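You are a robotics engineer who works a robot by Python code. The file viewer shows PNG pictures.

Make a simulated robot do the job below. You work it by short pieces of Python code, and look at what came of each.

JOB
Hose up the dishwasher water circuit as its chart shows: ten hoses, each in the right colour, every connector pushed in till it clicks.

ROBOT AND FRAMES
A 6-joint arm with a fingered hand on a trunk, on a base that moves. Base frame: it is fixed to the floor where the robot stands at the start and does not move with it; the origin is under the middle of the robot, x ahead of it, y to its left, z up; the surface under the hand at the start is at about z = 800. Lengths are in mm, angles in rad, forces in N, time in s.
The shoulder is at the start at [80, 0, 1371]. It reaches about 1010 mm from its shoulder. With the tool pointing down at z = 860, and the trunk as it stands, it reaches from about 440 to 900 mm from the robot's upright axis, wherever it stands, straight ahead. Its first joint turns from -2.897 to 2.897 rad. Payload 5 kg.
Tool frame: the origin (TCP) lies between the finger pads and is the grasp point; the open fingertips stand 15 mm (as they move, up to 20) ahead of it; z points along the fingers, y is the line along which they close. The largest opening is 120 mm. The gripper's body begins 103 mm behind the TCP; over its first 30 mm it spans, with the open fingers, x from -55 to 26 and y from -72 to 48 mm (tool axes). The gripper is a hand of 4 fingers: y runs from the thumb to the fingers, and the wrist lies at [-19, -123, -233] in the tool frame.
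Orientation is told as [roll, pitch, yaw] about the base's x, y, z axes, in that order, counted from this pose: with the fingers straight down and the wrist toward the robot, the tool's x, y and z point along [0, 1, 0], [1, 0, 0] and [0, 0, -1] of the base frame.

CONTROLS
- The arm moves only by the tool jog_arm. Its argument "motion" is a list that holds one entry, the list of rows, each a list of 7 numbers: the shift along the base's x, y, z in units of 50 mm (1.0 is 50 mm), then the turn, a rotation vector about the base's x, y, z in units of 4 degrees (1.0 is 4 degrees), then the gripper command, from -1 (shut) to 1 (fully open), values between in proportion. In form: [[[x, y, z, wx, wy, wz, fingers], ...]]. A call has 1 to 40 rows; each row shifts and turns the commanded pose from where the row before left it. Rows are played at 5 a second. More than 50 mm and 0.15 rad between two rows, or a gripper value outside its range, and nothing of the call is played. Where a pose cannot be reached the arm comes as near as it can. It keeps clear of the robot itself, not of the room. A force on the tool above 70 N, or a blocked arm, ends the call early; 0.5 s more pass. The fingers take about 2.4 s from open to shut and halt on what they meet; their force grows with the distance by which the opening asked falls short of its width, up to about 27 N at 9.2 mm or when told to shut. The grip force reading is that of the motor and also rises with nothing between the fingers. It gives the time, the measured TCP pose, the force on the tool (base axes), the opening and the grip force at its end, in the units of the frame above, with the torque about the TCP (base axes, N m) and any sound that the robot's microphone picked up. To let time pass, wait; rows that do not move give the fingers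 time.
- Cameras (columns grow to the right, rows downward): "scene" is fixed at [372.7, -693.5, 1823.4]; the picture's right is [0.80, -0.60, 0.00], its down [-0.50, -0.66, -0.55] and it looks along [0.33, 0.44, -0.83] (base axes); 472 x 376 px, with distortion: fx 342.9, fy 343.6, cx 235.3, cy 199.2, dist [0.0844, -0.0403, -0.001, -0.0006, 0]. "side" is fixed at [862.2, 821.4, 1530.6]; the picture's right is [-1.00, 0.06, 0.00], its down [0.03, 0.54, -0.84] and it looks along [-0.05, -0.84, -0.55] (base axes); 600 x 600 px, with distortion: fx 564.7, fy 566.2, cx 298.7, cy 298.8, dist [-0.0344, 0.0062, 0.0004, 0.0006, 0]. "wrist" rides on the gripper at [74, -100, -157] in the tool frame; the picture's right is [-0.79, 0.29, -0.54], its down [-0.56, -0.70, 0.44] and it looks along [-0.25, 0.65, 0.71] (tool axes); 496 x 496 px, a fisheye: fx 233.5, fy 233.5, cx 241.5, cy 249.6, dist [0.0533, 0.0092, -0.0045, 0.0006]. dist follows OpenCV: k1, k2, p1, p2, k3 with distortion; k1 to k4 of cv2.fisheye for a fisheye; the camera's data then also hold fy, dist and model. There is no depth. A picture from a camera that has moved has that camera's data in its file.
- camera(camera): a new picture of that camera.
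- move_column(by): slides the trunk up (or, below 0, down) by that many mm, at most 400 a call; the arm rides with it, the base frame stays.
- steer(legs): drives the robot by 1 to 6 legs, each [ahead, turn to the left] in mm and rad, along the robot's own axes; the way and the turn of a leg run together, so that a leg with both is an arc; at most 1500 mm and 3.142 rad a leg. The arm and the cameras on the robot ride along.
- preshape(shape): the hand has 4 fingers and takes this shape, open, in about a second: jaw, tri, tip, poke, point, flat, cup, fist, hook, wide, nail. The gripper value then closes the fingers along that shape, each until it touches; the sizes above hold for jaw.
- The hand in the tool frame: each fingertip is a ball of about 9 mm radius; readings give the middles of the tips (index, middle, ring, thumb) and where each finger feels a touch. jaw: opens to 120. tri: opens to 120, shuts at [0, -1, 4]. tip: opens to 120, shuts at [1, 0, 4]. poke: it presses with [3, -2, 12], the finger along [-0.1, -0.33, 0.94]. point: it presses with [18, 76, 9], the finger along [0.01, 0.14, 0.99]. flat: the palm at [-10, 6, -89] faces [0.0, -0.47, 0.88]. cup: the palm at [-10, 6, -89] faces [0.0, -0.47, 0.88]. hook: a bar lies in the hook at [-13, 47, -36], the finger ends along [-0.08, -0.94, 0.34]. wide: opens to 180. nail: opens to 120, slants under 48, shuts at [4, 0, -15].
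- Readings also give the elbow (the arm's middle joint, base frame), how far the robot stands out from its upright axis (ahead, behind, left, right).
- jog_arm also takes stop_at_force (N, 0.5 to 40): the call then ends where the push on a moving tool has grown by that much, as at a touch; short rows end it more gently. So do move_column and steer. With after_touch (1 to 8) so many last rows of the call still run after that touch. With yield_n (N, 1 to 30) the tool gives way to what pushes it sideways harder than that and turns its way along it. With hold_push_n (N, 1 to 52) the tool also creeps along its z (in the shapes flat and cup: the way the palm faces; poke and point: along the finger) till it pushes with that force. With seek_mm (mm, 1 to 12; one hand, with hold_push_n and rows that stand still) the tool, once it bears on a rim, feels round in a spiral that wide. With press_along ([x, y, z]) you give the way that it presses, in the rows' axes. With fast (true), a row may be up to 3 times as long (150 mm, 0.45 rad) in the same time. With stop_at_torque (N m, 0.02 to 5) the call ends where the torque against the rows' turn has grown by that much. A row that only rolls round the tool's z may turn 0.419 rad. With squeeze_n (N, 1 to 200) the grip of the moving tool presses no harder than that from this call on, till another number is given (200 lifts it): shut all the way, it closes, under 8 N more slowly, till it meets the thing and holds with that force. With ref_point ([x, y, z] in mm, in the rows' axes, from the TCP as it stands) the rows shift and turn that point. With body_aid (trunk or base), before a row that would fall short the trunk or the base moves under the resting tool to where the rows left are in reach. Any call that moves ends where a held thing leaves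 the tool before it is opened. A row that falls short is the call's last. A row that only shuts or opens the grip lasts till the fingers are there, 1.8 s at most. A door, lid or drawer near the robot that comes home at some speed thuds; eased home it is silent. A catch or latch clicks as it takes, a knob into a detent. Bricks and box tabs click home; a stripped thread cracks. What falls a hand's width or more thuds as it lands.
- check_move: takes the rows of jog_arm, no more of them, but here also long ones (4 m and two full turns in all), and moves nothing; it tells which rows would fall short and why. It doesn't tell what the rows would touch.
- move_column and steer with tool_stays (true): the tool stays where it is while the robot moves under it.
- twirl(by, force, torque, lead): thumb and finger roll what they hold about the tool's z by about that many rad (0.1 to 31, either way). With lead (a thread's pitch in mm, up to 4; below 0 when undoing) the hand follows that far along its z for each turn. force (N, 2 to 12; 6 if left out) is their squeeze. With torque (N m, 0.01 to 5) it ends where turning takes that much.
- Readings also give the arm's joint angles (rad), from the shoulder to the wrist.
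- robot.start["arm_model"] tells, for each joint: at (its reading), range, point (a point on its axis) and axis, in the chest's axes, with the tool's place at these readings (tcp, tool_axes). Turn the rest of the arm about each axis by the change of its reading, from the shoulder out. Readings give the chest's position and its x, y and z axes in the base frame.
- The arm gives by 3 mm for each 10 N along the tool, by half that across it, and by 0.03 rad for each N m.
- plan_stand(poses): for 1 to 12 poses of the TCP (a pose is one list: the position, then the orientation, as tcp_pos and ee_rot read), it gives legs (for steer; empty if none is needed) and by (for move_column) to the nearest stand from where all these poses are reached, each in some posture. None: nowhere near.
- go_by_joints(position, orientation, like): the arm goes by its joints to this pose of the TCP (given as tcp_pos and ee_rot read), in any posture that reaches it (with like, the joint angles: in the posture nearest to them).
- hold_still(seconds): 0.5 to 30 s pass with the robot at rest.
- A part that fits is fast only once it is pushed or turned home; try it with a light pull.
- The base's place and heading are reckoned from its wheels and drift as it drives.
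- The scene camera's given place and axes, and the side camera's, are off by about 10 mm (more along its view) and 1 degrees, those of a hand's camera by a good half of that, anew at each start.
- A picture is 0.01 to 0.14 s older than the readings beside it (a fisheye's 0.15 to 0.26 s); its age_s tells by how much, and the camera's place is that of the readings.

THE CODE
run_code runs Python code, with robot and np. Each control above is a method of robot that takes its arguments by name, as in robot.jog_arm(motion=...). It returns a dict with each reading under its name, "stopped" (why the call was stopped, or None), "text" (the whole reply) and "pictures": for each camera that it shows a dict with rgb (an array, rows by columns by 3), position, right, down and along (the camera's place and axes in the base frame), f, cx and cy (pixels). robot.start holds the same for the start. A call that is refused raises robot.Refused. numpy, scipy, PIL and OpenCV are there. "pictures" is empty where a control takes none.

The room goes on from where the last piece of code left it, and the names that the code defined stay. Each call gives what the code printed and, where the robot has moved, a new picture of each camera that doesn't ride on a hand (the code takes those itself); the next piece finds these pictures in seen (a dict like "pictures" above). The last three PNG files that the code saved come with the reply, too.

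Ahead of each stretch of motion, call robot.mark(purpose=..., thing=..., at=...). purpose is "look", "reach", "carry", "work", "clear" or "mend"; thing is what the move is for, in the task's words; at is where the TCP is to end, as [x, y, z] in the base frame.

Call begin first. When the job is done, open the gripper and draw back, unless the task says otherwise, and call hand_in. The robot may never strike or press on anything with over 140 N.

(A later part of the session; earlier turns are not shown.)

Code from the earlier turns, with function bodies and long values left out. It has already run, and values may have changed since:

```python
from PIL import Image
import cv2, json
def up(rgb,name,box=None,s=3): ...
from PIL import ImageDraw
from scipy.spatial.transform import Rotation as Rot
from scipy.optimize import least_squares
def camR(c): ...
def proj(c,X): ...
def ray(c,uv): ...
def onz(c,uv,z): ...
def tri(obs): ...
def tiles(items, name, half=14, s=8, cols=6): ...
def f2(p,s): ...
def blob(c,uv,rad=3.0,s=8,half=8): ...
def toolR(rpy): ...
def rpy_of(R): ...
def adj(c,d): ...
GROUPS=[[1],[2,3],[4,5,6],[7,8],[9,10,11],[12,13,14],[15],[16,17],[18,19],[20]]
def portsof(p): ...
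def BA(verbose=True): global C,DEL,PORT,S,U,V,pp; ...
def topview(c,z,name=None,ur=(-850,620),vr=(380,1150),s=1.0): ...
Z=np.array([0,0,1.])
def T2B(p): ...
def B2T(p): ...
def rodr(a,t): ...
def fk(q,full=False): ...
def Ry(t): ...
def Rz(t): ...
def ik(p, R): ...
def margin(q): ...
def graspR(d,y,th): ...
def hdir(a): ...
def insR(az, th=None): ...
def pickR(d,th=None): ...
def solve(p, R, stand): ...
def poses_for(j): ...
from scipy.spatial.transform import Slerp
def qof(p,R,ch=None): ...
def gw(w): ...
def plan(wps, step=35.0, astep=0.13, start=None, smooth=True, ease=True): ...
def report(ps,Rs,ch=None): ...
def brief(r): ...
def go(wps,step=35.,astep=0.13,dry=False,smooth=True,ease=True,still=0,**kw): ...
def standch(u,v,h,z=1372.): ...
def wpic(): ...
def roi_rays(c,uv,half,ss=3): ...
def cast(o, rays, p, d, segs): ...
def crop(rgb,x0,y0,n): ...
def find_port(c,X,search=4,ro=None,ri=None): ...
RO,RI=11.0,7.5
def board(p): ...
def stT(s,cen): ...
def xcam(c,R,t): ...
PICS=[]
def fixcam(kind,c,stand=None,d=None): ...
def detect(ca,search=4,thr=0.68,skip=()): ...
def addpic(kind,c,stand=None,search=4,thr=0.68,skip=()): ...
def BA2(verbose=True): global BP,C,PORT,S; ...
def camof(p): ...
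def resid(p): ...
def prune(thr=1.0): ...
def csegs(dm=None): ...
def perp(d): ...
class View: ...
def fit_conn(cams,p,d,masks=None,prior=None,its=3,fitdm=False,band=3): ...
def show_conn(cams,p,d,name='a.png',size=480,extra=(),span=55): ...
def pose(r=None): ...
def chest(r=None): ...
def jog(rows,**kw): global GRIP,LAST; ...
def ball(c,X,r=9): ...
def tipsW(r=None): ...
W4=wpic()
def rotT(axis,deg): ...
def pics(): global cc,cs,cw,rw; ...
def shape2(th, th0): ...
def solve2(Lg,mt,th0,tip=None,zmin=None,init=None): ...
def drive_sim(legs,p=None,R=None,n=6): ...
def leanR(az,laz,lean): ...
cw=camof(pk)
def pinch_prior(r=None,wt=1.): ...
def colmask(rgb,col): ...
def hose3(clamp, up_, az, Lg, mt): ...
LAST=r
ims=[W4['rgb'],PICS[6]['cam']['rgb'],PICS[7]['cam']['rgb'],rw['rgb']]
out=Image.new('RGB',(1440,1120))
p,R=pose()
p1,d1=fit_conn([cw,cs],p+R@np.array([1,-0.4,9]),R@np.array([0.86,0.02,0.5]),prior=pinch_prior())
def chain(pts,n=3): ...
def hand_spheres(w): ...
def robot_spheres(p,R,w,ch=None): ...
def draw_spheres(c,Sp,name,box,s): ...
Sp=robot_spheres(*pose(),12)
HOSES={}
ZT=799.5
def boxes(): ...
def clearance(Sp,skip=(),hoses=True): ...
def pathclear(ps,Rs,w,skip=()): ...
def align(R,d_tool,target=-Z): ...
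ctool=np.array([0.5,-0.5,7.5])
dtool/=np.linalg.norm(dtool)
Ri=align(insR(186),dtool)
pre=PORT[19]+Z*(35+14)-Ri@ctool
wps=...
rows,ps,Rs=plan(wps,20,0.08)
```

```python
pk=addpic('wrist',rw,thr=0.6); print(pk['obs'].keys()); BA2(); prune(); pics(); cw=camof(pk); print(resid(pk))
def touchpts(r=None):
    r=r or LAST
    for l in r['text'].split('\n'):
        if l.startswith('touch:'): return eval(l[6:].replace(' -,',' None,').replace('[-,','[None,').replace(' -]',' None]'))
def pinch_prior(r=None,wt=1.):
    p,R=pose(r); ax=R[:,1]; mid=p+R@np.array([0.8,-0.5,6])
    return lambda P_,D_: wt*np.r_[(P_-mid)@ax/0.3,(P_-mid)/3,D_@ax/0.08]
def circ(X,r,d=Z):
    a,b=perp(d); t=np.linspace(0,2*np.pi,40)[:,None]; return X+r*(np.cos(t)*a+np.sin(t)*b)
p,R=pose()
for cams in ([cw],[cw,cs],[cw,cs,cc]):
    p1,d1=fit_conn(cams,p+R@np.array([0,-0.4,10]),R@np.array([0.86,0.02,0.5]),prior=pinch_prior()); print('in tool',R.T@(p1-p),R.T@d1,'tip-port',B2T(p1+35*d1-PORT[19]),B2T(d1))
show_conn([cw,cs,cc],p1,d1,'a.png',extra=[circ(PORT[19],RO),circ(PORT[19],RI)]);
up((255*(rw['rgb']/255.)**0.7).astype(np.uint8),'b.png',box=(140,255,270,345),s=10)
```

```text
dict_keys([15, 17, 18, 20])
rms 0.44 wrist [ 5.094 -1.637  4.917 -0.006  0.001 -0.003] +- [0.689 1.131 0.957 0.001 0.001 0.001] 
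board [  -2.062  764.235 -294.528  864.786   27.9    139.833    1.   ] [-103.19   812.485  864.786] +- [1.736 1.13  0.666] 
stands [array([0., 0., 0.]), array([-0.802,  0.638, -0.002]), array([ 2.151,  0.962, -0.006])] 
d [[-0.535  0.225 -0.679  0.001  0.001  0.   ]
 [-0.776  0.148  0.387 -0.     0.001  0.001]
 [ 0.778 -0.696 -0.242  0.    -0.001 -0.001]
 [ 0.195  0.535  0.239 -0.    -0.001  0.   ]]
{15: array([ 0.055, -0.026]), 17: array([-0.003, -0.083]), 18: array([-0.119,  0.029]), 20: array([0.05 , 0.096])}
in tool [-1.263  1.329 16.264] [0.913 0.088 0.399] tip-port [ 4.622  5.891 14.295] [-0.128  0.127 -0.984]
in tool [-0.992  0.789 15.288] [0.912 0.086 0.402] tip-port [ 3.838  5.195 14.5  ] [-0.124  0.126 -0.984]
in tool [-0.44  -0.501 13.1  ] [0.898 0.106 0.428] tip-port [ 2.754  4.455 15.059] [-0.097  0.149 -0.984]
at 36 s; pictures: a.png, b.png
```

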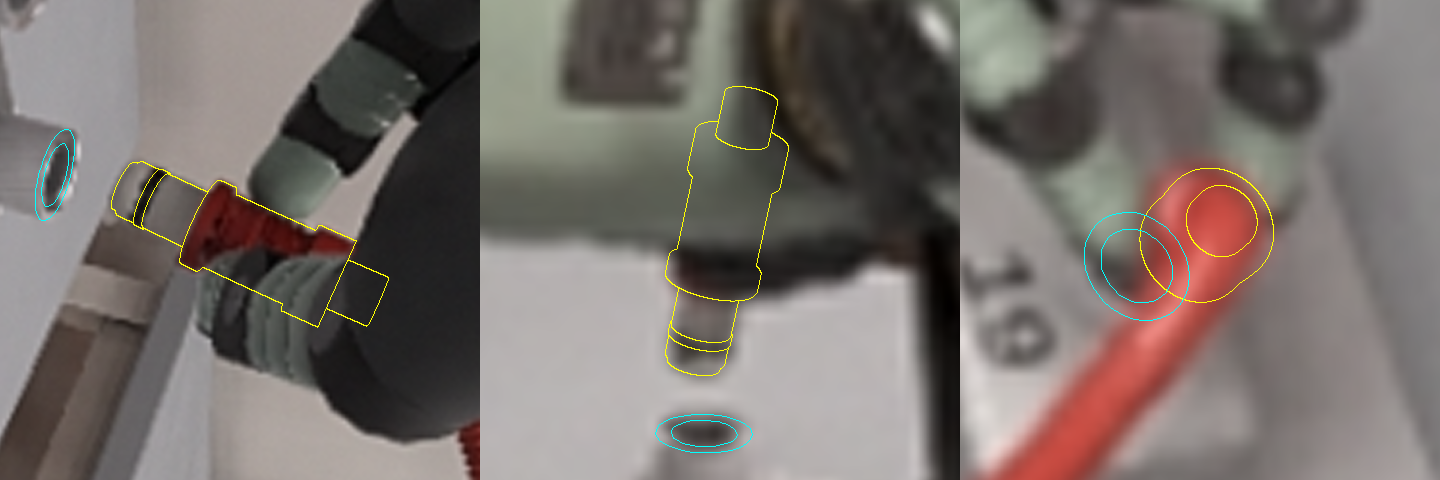

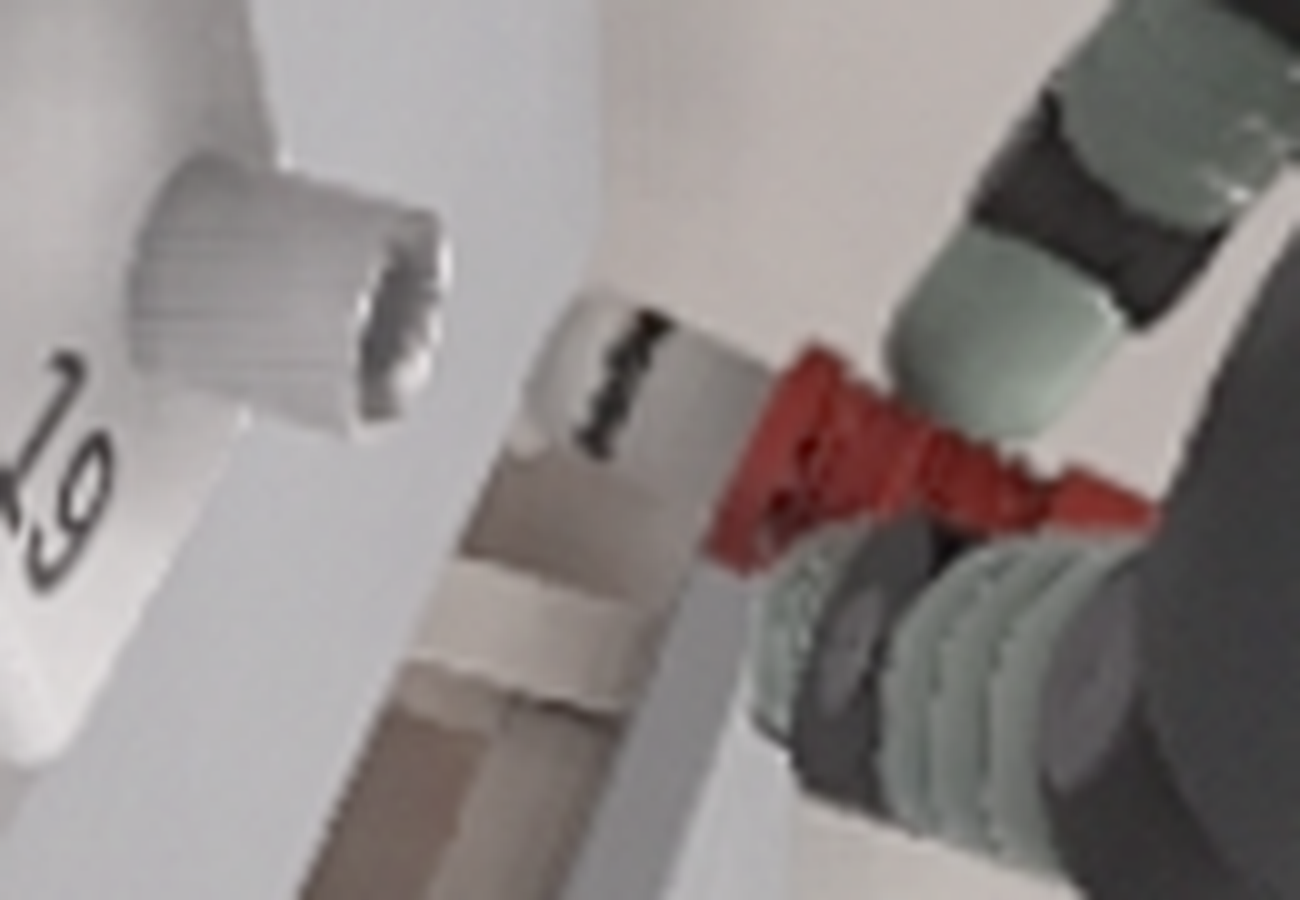

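```python
p,R=pose(); mid=p+R@np.array([0.2,-0.7,11.3])
p1,d1=fit_conn([cw,cs],mid,R@np.array([0.9,0.1,0.43]),prior=lambda P_,D_:np.r_[(P_-mid)/0.08]); print('in tool',R.T@(p1-p),R.T@d1,'tip-port',B2T(p1+35*d1-PORT[19]),B2T(d1))
show_conn([cw,cs,cc],p1,d1,'a.png',extra=[circ(PORT[19],RO),circ(PORT[19],RI)]);
ctool=R.T@(p1-p); dtool=R.T@d1; ttool=ctool+35*dtool
Ri=align(R,dtool)
robot.mark(purpose='work',thing='red connector into port 19',at=(PORT[19]+Z*15).tolist())
r=go([(PORT[19]+Z*5-Ri@ttool,Ri,-1),(PORT[19]-Z*10-Ri@ttool,Ri,-1)],step=5,astep=0.06,stop_at_force=4,ease=False)
p,R=pose(); print('tip-port by kinematics',B2T(p+R@ttool-PORT[19]))
pics(); up((255*(rw['rgb']/255.)**0.7).astype(np.uint8),'b.png',box=(140,255,270,345),s=8)
```

```text
in tool [ 0.045 -0.862 11.478] [0.9   0.084 0.428] tip-port [ 1.216  3.146 15.323] [-0.095  0.127 -0.987]
6 rows; qmin [ 1.32  0.51  1.2  -0.4  -0.64 -0.96] qmax [ 1.35  0.52  1.28 -0.28 -0.6  -0.93] max dq 0.06
t 38.3 tcp(T) [235.2 955.6 932. ] F(T) [-0.9 -0.  -0.9] M(T) [ 0.02  0.   -0.02] w 11.9 gf 19.1 tips [1.8, 12.1, 5.1] [0.2, -15.8, 3.9] stopped stopped in row 6: the force on the tool changed by as much as was asked; the commanded pose now lies on the row's line, as far along as the tool got
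   | touch: [[1.6, 7.7, 6.5], -, -, [-0.9, -9.3, 5.8]]
   | joints allow a turn about the tool's z of: [0.175, -1.396]
   | stopped in row 6: the force on the tool changed by as much as was asked; the commanded pose now lies on the row's line, as far along as the tool got
   err(T) [-0.5  2.1  9.4] rot [-0.002 -0.002 -0.001] q [1.319, 0.525, 0.0, 1.215, -0.398, -0.621, -0.932]
tip-port by kinematics [-0.448  2.162 -0.557]
at 38 s; pictures: scene, side, a.png, b.png
```

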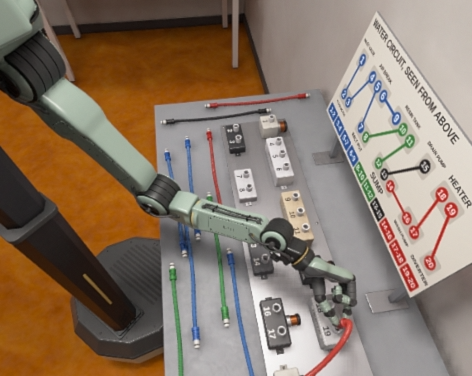

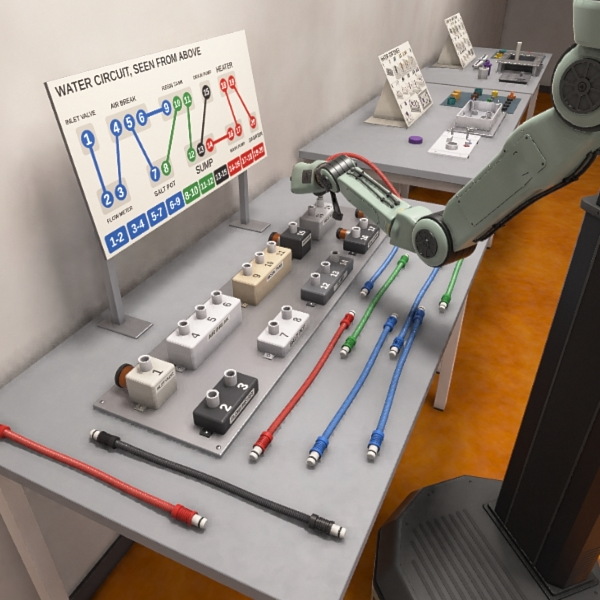

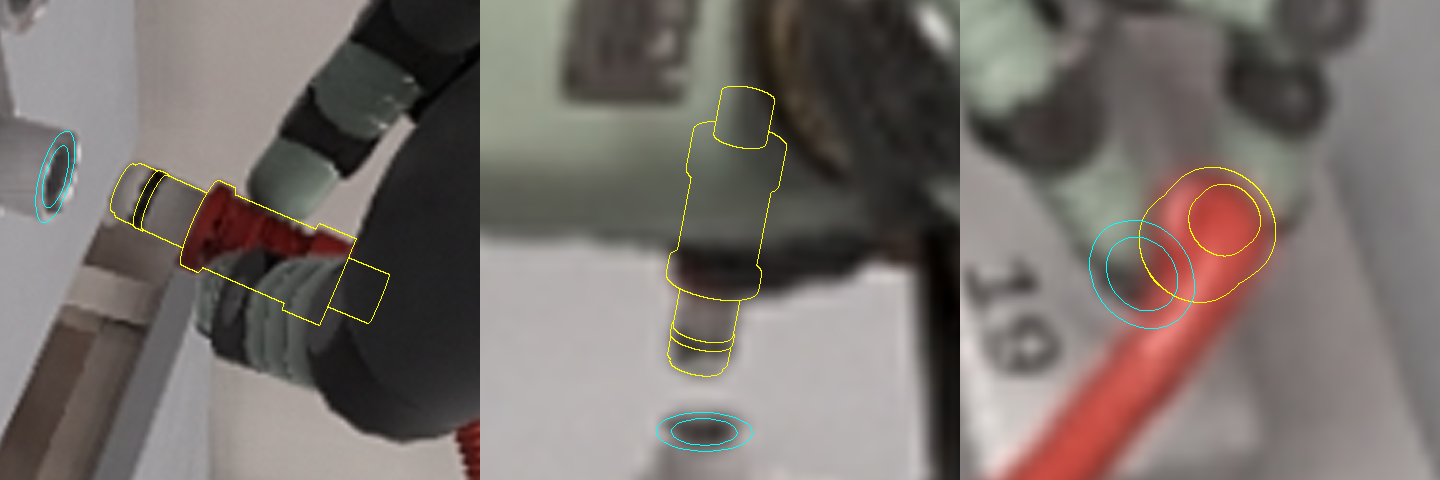

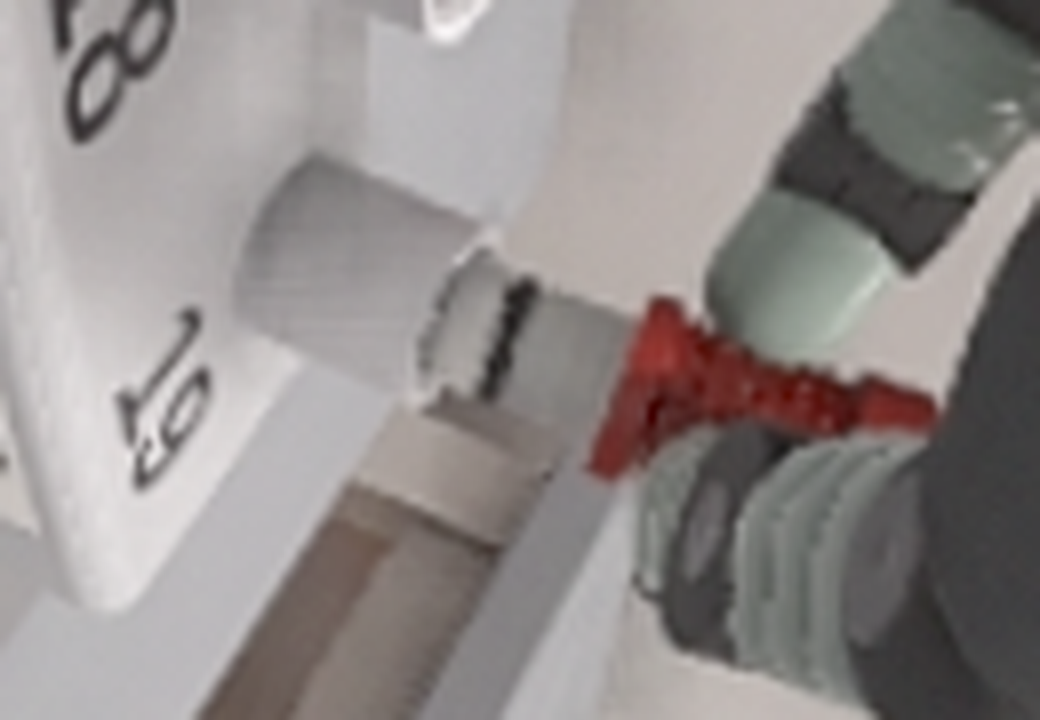

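```python
pk=addpic('wrist',rw,thr=0.6,skip=(19,)); print(pk['obs'].keys()); BA2(False); prune(); pics(); cw=camof(pk)
p,R=pose()
for zz in (8,9.5,11):
    mid=p+R@np.array([0.4,-0.9,zz])
    p1,d1=fit_conn([cw],mid,R@np.array([0.9,0.05,0.43]),prior=lambda P_,D_:np.r_[(P_-mid)/0.15,(D_-R@np.array([0.9,0.05,0.43]))/0.01]); print('in tool',R.T@(p1-p),R.T@d1,'tip-port',B2T(p1+35*d1-PORT[19]),B2T(d1))
show_conn([cw,cs,cc],p1,d1,'a.png',extra=[circ(PORT[19],RO),circ(PORT[19],RI)]);
print(B2T(PORT[19]-cw['position']))
up(cc['rgb'],'b.png',box=(320,295,370,345),s=16)
```

```text
dict_keys([15, 17, 18, 20])
in tool [-0.294 -1.772  8.669] [0.9   0.01  0.437] tip-port [-1.753 -1.108  0.885] [ 0.016 -0.071 -0.997]
in tool [-0.61  -1.29   9.902] [0.899 0.021 0.438] tip-port [-0.547 -0.141  0.579] [ 0.017 -0.06  -0.998]
in tool [-0.859 -0.869 11.02 ] [0.904 0.02  0.428] tip-port [0.146 0.3   0.291] [ 0.006 -0.062 -0.998]
[172.113 108.401 -50.114]
at 38 s; pictures: a.png, b.png
```

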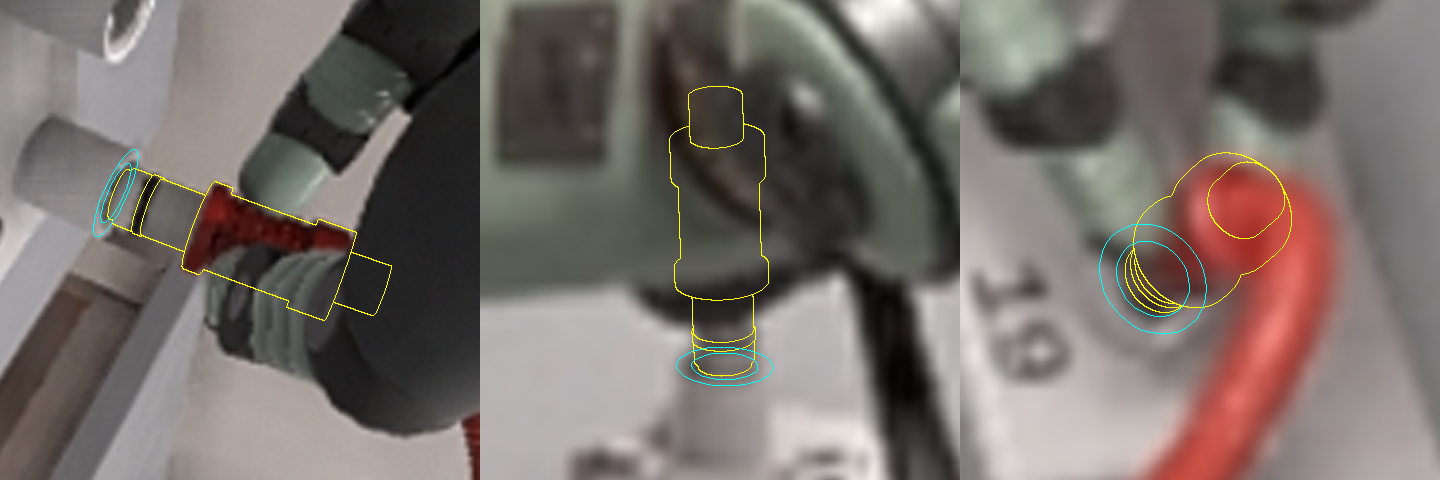

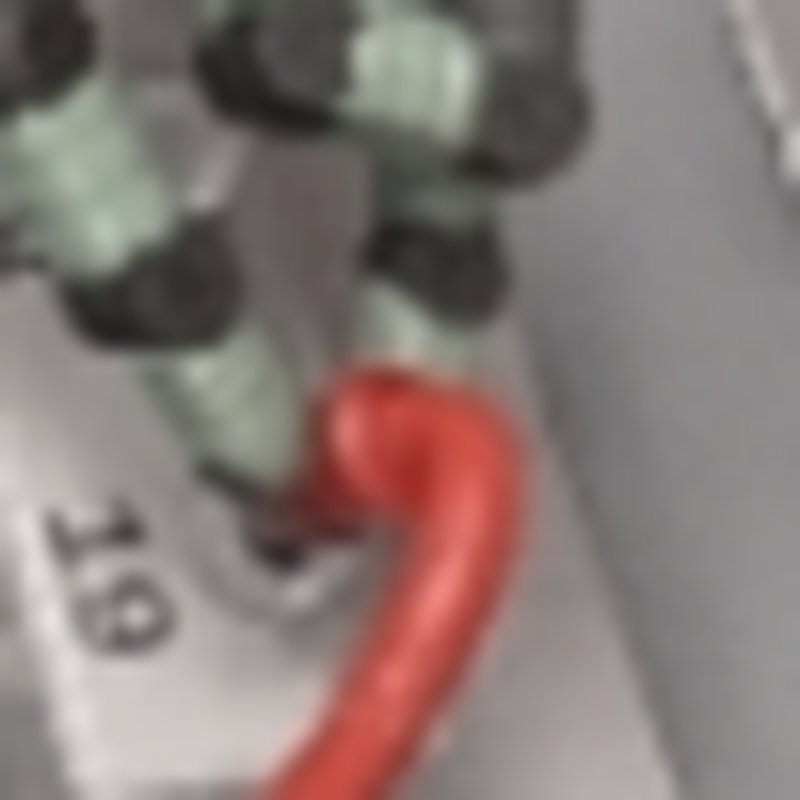

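```python
still=lambda n,g=-1: [[0,0,0,0,0,0,g]]*n
pa=pose()[0]
r=jog(still(6),hold_push_n=5,press_along=[0,0,-1]); print('moved',B2T(pose()[0]-pa))
def wcrop(name='b.png',s=8): up((255*(rw['rgb']/255.)**0.7).astype(np.uint8),name,box=(140,255,270,345),s=s)
pics(); wcrop()
```

```text
t 39.9 tcp(T) [234.2 957.5 930.3] F(T) [1.4 2.1 4.1] M(T) [ 0.05 -0.01  0.02] w 8.4 gf 27.2 tips [1.8, 12.1, 5.1] [-1.1, -15.4, 2.9] stopped None
   | mean force: [0.4, -0.45, 3.19]
   | touch: [[1.0, 7.3, 7.4], -, -, [-2.1, -8.0, 5.9]]
   | joints allow a turn about the tool's z of: [0.175, -1.396]
moved [-1.015  1.272 -1.7  ]
at 40 s; pictures: scene, side, b.png
```

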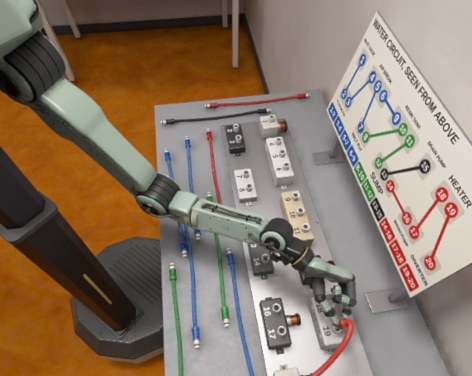

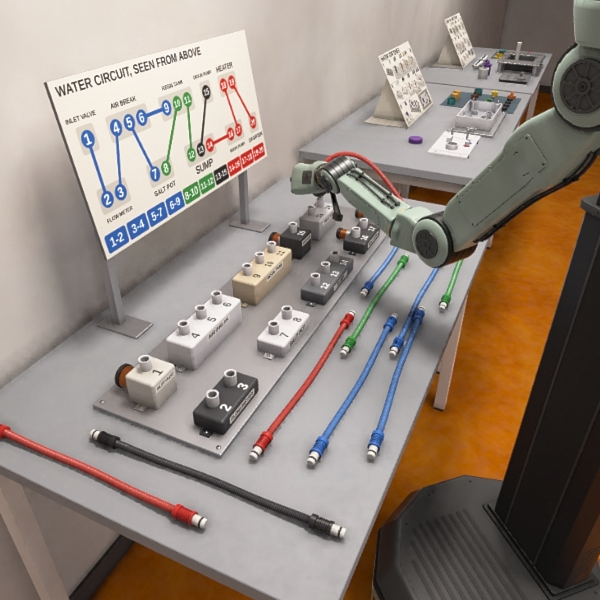

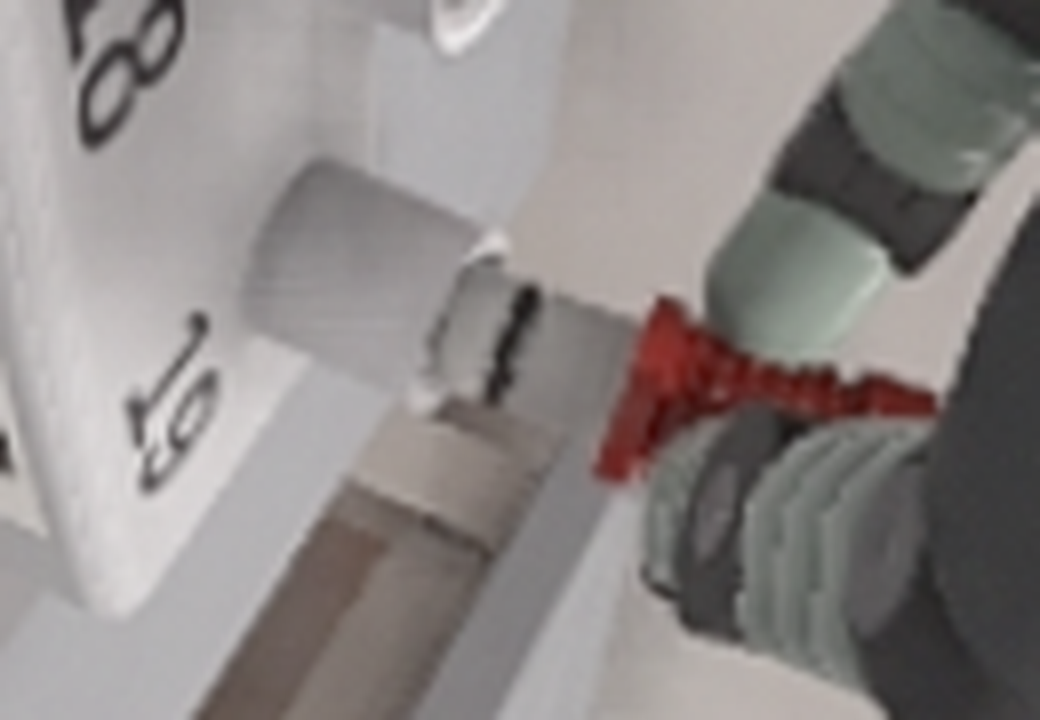

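```python
def rowT(dT,g=-1,rot=(0,0,0)): return list(T2B(dT)/50)+list(np.array(rot)/np.radians(4))+[g]
r=jog([rowT([-1.0,-0.2,3.0]),rowT([-1.8,-0.4,0.5])],squeeze_n=14)
pics(); wcrop('a.png')
pa=pose()[0]
r=jog([rowT([0,0,-3])]*5,stop_at_force=4); print('moved',B2T(pose()[0]-pa))
pics(); wcrop()
```

```text
t 40.7 tcp(T) [232.2 954.5 931. ] F(T) [1.1 0.3 4.1] M(T) [ 0.03 -0.01  0.05] w 8.1 gf 15.4 tips [2.7, 13.0, 4.8] [0.6, -14.5, 2.9] stopped None
   | touch: [[1.6, 6.9, 7.1], -, -, [-0.7, -9.5, 6.3]]
   | joints allow a turn about the tool's z of: [0.175, -1.396]
t 41.8 tcp(T) [231.8 954.2 930.6] F(T) [-0.3 -0.1  1. ] M(T) [ 0.01 -0.05  0.02] w 8.3 gf 14.6 tips [2.1, 13.1, 5.7] [0.6, -14.5, 2.9] stopped stopped in row 3: the force on the tool changed by as much as was asked; the commanded pose now lies on the row's line, as far along as the tool got
   | touch: [[1.0, 7.7, 7.7], -, -, [-0.9, -9.5, 6.1]]
   | joints allow a turn about the tool's z of: [0.175, -1.396]
   | stopped in row 3: the force on the tool changed by as much as was asked; the commanded pose now lies on the row's line, as far along as the tool got
moved [-0.395 -0.323 -0.4  ]
at 42 s; pictures: scene, side, a.png, b.png
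```

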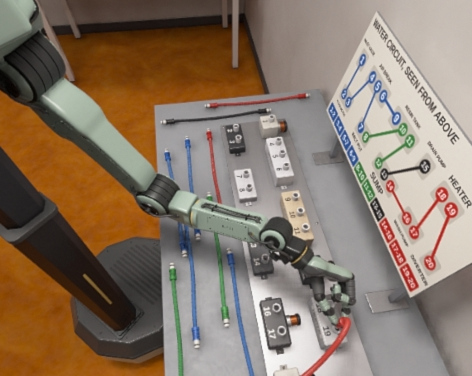

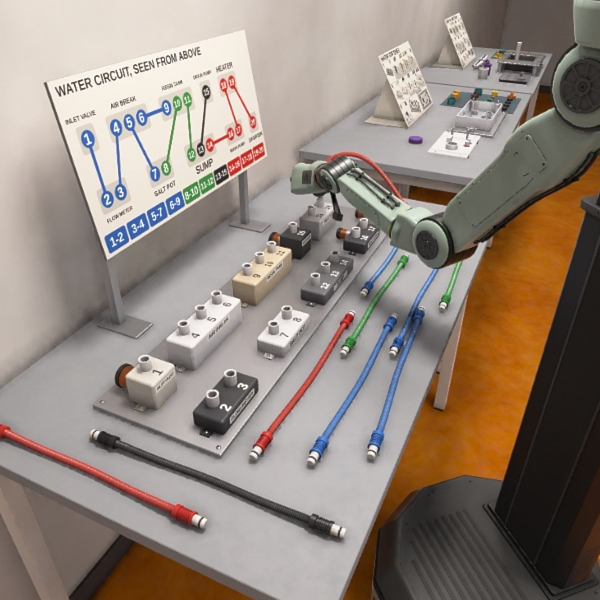

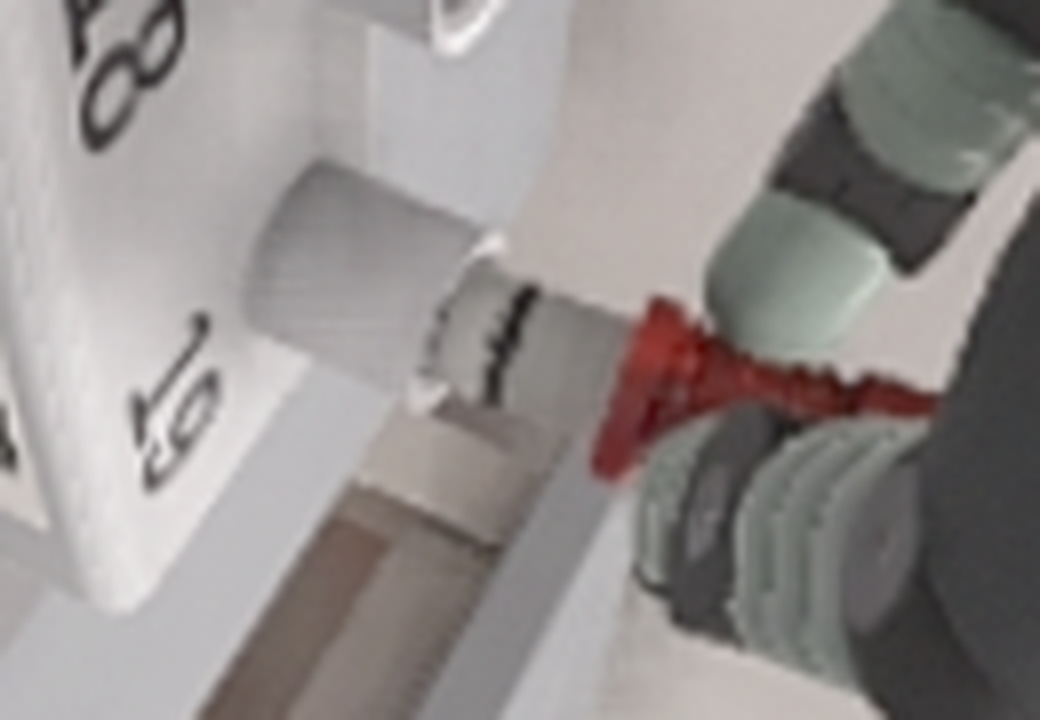

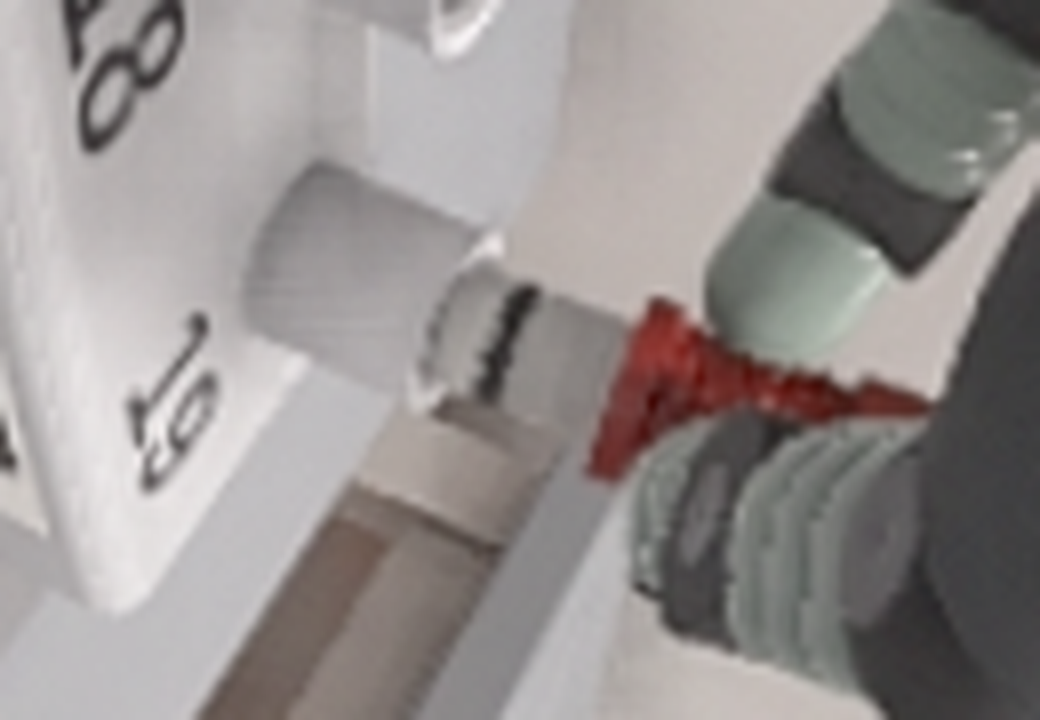

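```python
pk=addpic('wrist',rw,thr=0.6,skip=(19,)); BA2(False); prune(); cw=camof(pk)
def avgpic(name,n=6):
    L=[robot.camera(camera=name)['pictures'][name] for i in range(n)]; c=dict(L[0]); c['rgb']=np.mean([l['rgb'] for l in L],0).round().astype(np.uint8); return c
cc=fixcam('scene',avgpic('scene')); cs=fixcam('side',avgpic('side')); cw['rgb']=avgpic('wrist')['rgb']
def zoom(c,X,span,size=480,extra=(),gam=0.8):
    dist=np.linalg.norm(X-c['position']); uv=proj(c,X)[0]; s=size/(2*span*c['f']/dist)
    M=np.array([[s,0,size/2-0.5-s*uv[0]],[0,s,size/2-0.5-s*uv[1]]],float)
    im=Image.fromarray(cv2.warpAffine((255*(c['rgb']/255.)**gam).astype(np.uint8),M,(size,size),flags=cv2.INTER_CUBIC)); dr=ImageDraw.Draw(im)
    for Y in extra:
        q=proj(c,Y)*s+M[:,2]; dr.line([tuple(z) for z in q],fill=(0,255,255))
    return im
def hcat(ims,name=None):
    out=Image.new('RGB',(sum(i.width for i in ims),max(i.height for i in ims))); x=0
    for i in ims: out.paste(i,(x,0)); x+=i.width
    if name: out.save(name)
    return out
def vcat(ims,name=None):
    out=Image.new('RGB',(max(i.width for i in ims),sum(i.height for i in ims))); y=0
    for i in ims: out.paste(i,(0,y)); y+=i.height
    if name: out.save(name)
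    return out
X=PORT[19]; ex=[circ(X,RO),circ(X+Z*7.4,7.2),circ(X+Z*20,10.6),circ(X+Z*54,10.6),circ(X-Z*24,RO)]
vcat([hcat([zoom(c,X+Z*15,42) for c in (cw,cs,cc)]),hcat([zoom(c,X+Z*15,42,extra=ex) for c in (cw,cs,cc)])],'a.png');
```

```text
at 42 s; pictures: a.png
```

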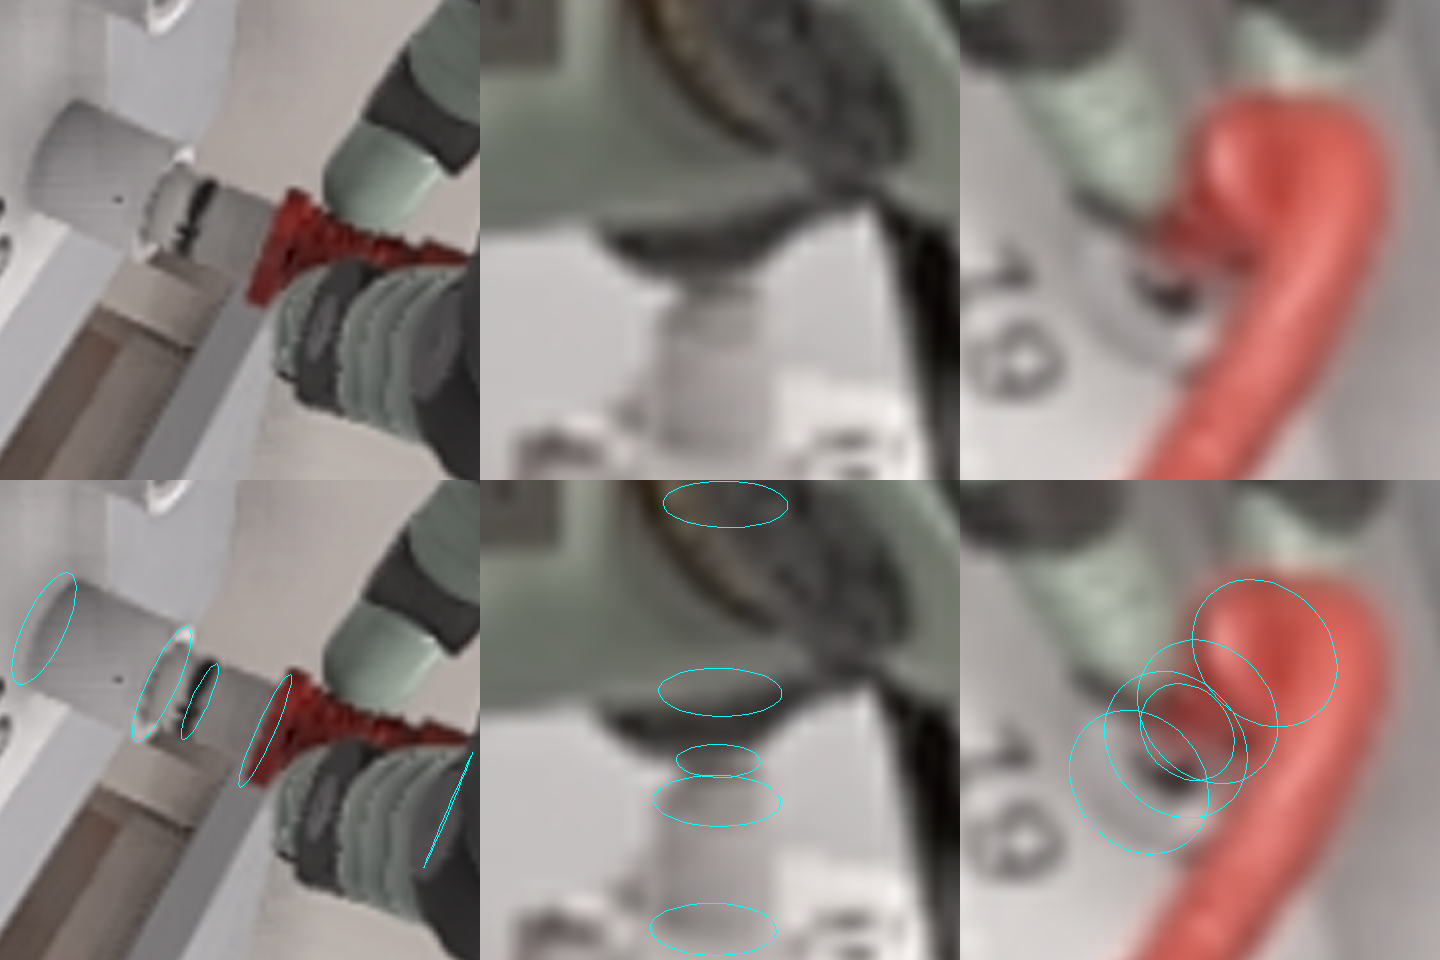

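```python
def handmask(rgb,col):
    m=np.zeros(rgb.shape[:2],np.uint8)
    cv2.fillPoly(m,[np.array([(214,318),(219,308),(231,302),(252,302),(254,292),(270,270),(330,270),(330,360),(214,360)],np.int32)],1)
    cv2.circle(m,(240,287),13,1,-1)
    if col!='black': m&=~cv2.erode(colmask(rgb,col).astype(np.uint8),np.ones((2,2),np.uint8)).astype(bool)
    return m.astype(bool)
p,R=pose(); hm=handmask(cw['rgb'],'red')
def contact_prior(X,R,p):
    def f(P_,D_):
        tip=P_+35*D_; low=tip[2]-3*np.sqrt(1-D_[2]**2)
        return np.r_[(low-X[2])/0.05,((P_-p)@R[:,1]+0.9)/0.15]
    return f
for z0,dd in ((9,(0.9,0.03,0.43)),(13,(0.9,0.03,0.43)),(13,(0.96,0.03,0.28)),(9,(0.96,0.03,0.28))):
    p1,d1=fit_conn([cw],p+R@np.array([-0.5,-0.9,z0]),R@np.array(dd),masks=[hm],prior=contact_prior(PORT[19],R,p),its=4); print('in tool',R.T@(p1-p),R.T@d1,'tip-port',B2T(p1+35*d1-PORT[19]),B2T(d1))
show_conn([cw,cs,cc],p1,d1,'a.png',span=40);
```

```text
in tool [-2.656 -0.811 10.765] [0.936 0.004 0.352] tip-port [-5.164 -2.919  0.365] [-0.074 -0.087 -0.993]
in tool [-2.724 -0.831 10.893] [0.934 0.007 0.357] tip-port [-4.833 -2.795  0.349] [-0.068 -0.083 -0.994]
in tool [-2.719 -0.838 10.896] [0.935 0.007 0.354] tip-port [-4.96  -2.792  0.352] [-0.072 -0.083 -0.994]
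in tool [-2.684 -0.817 10.861] [0.938 0.005 0.348] tip-port [-5.23  -2.885  0.36 ] [-0.078 -0.086 -0.993]
at 42 s; pictures: a.png
```

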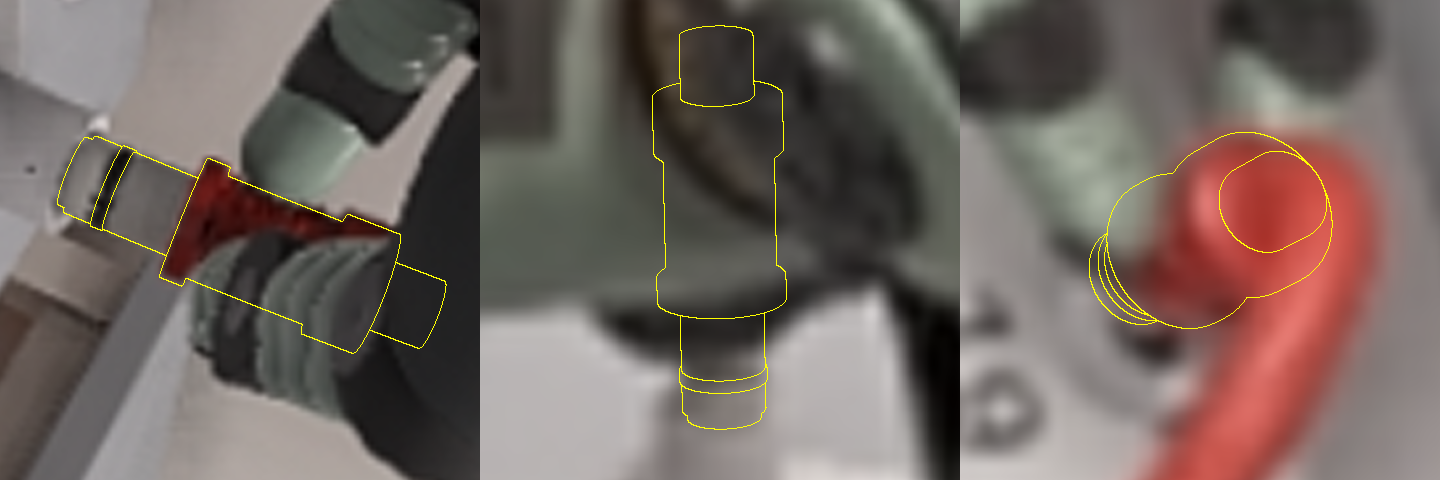

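```python
ctool=R.T@(p1-p); dtool=R.T@d1; ttool=ctool+35*dtool
Ri=align(R,dtool)
robot.mark(purpose='mend',thing='red connector into port 19',at=(PORT[19]+Z*15).tolist())
r=go([(p+Z*3,R,-1),(PORT[19]+Z*4-Ri@ttool,Ri,-1)],step=5,astep=0.06,ease=False,still=1)
def inhand(col,k,c0=None,d0=None,name='a.png',contact=False):
    global cw,p1,d1,ctool,dtool,ttool
    pics(); pk=addpic('wrist',rw,thr=0.62,skip=DONE|{k}); 
    if len(pk['obs'])>=2: refine_pic(pk)
    cw=camof(pk); p,R=pose(); c0=ctool if c0 is None else np.array(c0,float); d0=dtool if d0 is None else np.array(d0,float)
    Rw,pw=tool_from_cam(cw)
    def pri(P_,D_):
        c=Rw.T@(P_-pw); return np.r_[(c[1]+0.8)/0.15,(c-c0)/4]
    p1,d1=fit_conn([cw],pw+Rw@c0,Rw@d0,masks=[handmask(cw['rgb'],col)],prior=pri,its=4)
    ctool=Rw.T@(p1-pw); dtool=Rw.T@d1; ttool=ctool+35*dtool
    print('ports seen',list(pk['obs']),'in tool',ctool.round(1),dtool,'tip-port',B2T(p1+35*d1-PORT[k]).round(1),'d',B2T(d1),'tcp vis-read',B2T(pw-p).round(1))
    show_conn([cw,cs,cc],p1,d1,name,span=45,extra=[circ(PORT[k],RO),circ(PORT[k],RI)])
    return pw,Rw
DONE=set()
def refine_pic(pk):
    c0=fixcam('wrist',pk['cam'],pk['stand'])
    for it in range(2):
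        ks=list(pk['obs'])
        if not ks: pk['d']=np.zeros(6); return
        f=lambda d: np.r_[((proj(adj(c0,d),[PORT[k] for k in ks])-np.array([pk['obs'][k] for k in ks]))/0.2).ravel(),d[:3]/0.8,d[3:]/0.002]
        pk['d']=least_squares(f,np.zeros(6),x_scale=[1,1,1,.003,.003,.003],loss='soft_l1').x
        for k,e in resid(pk).items():
            if np.linalg.norm(e)>0.8: del pk['obs'][k]
# nominal camera mount in the tool frame
CAM_P=np.array([74.,-100,-157.5]); 
CAM_R=camR(dict(right=[-0.790,0.288,-0.541],down=[-0.559,-0.701,0.443],along=[-0.252,0.652,0.715]))
def tool_from_cam(c):
    m=adj(dict(position=CAM_P,right=CAM_R[0],down=CAM_R[1],along=CAM_R[2]),DEL['wrist'])
    Rw=camR(c).T@camR(m); return Rw,c['position']-Rw@m['position']
MOUNT=[]
def logmount():
    p=np.array(LAST['tcp_pos']); R=toolR(LAST['ee_rot']); MOUNT.append(np.r_[R.T@(rw['position']-p),Rot.from_matrix(camR(rw)@R@CAM_R.T).as_rotvec()]); print('mount',np.mean(MOUNT,0).round(4),len(MOUNT))
pw,Rw=inhand('red',19); logmount()
```

```text
3 rows; qmin [ 1.31  0.48  1.22 -0.54 -0.62 -0.92] qmax [ 1.32  0.51  1.24 -0.41 -0.48 -0.8 ] max dq 0.07
t 43.0 tcp(T) [234.3 956.2 932.4] F(T) [ 1.6  0.  -0.7] M(T) [ 0.   -0.01  0.04] w 10.1 gf 14.0 tips [2.4, 11.5, 5.2] [1.5, -16.1, 3.7] stopped None
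   | touch: [[2.6, 7.3, 7.2], -, -, [0.4, -9.2, 6.9]]
   | joints allow a turn about the tool's z of: [0.0, -1.571]
   err(T) [ 0.4  2.2 -1.2] rot [0.006 0.003 0.008] q [1.318, 0.482, 0.0, 1.216, -0.518, -0.482, -0.819]
ports seen [15, 17, 18, 20] in tool [-0.5 -0.7 11.8] [0.948 0.119 0.294] tip-port [-2.   4.3  2. ] d [-0.067  0.101 -0.993] tcp vis-read [-0.1 -1.6  1.4]
mount [  73.346 -101.35  -158.018   -0.001   -0.001    0.003] 1
at 43 s; pictures: scene, side, a.png
```

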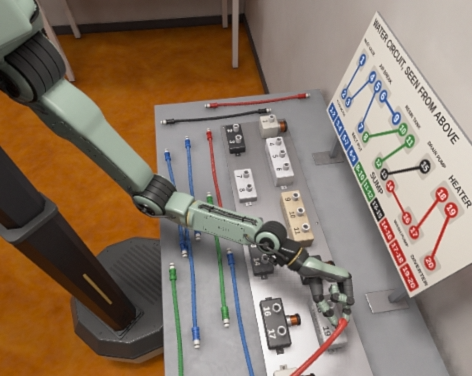

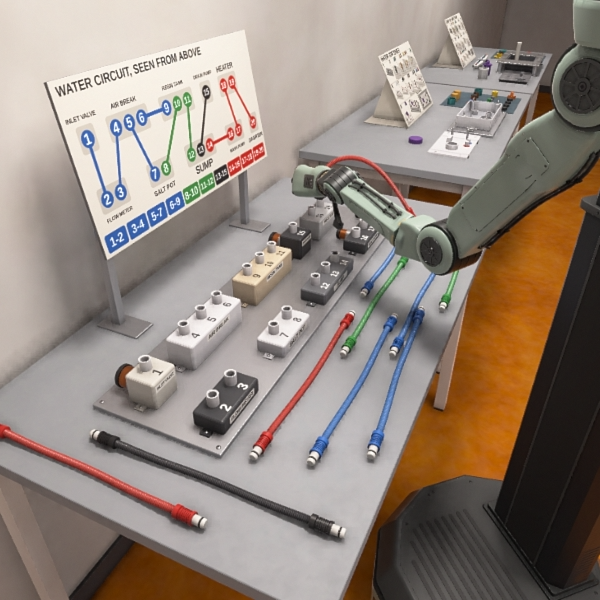

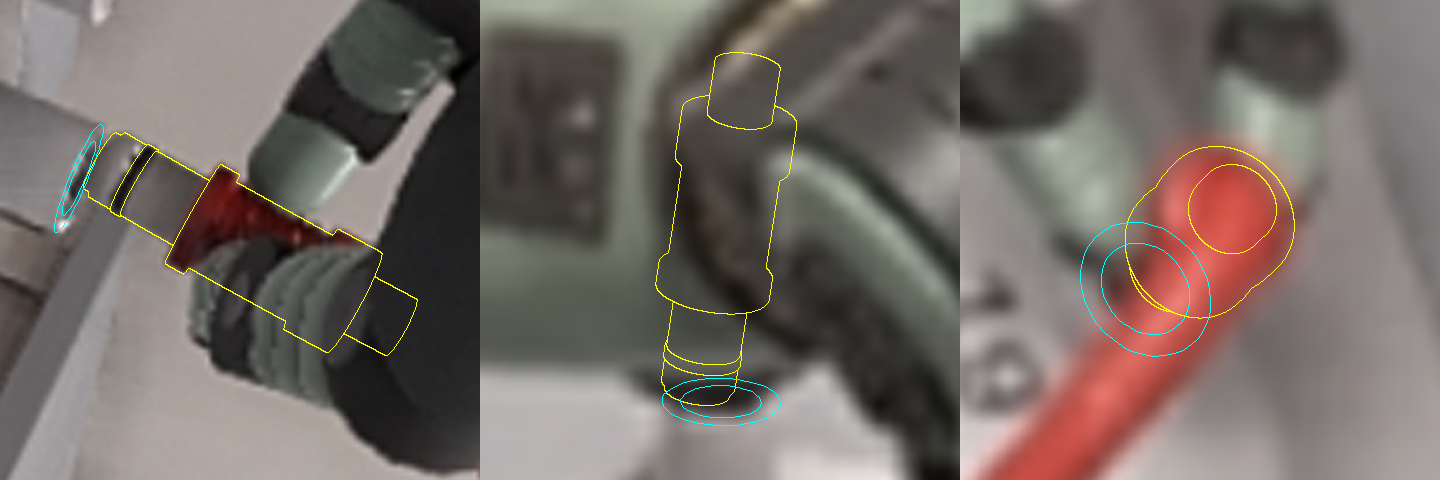

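```python
off=B2T(p1+35*d1-PORT[19]); p,R=pose(); print(clearance(robot_spheres(p+T2B([2,-4.3,-22]),R,12))[:4])
robot.mark(purpose='work',thing='red connector into port 19',at=(PORT[19]+Z*15).tolist())
r=jog([rowT([-off[0],-off[1],0])]+still(1))
pw,Rw=inhand('red',19); logmount()
```

```text
[(5.5, 'port19', 0), (18.3, 'port18', 5), (27.8, 'port14', 49), (29.2, 'blk18', 0)]
t 43.8 tcp(T) [236.4 952.8 933.2] F(T) [-0.9  0.4 -0.2] M(T) [ 0.03 -0.01 -0.06] w 9.9 gf 13.9 tips [2.1, 12.7, 6.0] [1.5, -16.1, 3.7] stopped None
   | touch: [[1.8, 7.2, 7.9], -, -, [-0.1, -9.0, 7.1]]
   | joints allow a turn about the tool's z of: [0.0, -1.571]
ports seen [17, 18, 20] in tool [-0.3 -0.6 11.9] [0.954 0.105 0.281] tip-port [-0.8 -0.2  1.4] d [-0.079  0.084 -0.993] tcp vis-read [-0.6 -2.1  0.2]
mount [  73.757 -101.512 -158.037   -0.002   -0.       0.003] 2
at 44 s; pictures: scene, side, a.png
```

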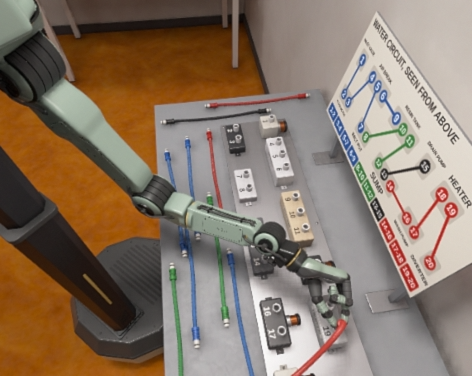

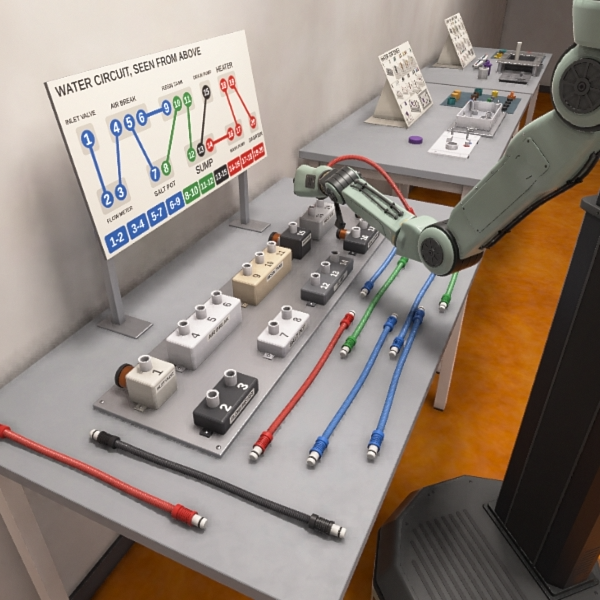

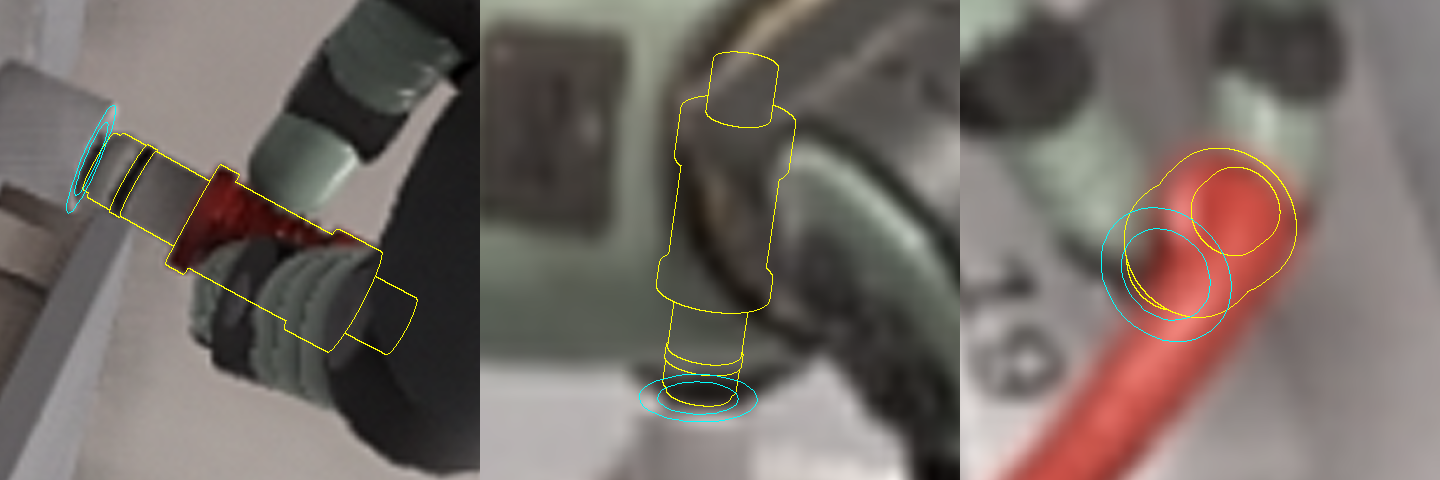

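```python
pa=pose()[0]
r=jog([rowT([1.2,0.2,-0.7]),rowT([0,0,-2.5]),rowT([-0.4,0.4,-2.5]),rowT([-0.9,0.9,-3]),rowT([-0.9,0.9,-3]),rowT([-0.6,0.6,-3])],stop_at_force=5); print('moved',B2T(pose()[0]-pa))
pics(); wcrop()
```

```text
t 45.6 tcp(T) [235.9 952.5 924.1] F(T) [ 0.3  0.9 -0.7] M(T) [-0.    0.02  0.04] w 0.2 gf 6.3 tips [3.1, 8.2, 7.0] [-0.1, -10.4, 4.6] stopped stopped in row 6: the held thing left the tool; the commanded pose is now the measured one
   | joints allow a turn about the tool's z of: [0.0, -1.571]
   | stopped in row 6: the held thing left the tool; the commanded pose is now the measured one
moved [-0.53  -0.281 -9.1  ]
at 46 s; pictures: scene, side, b.png
```

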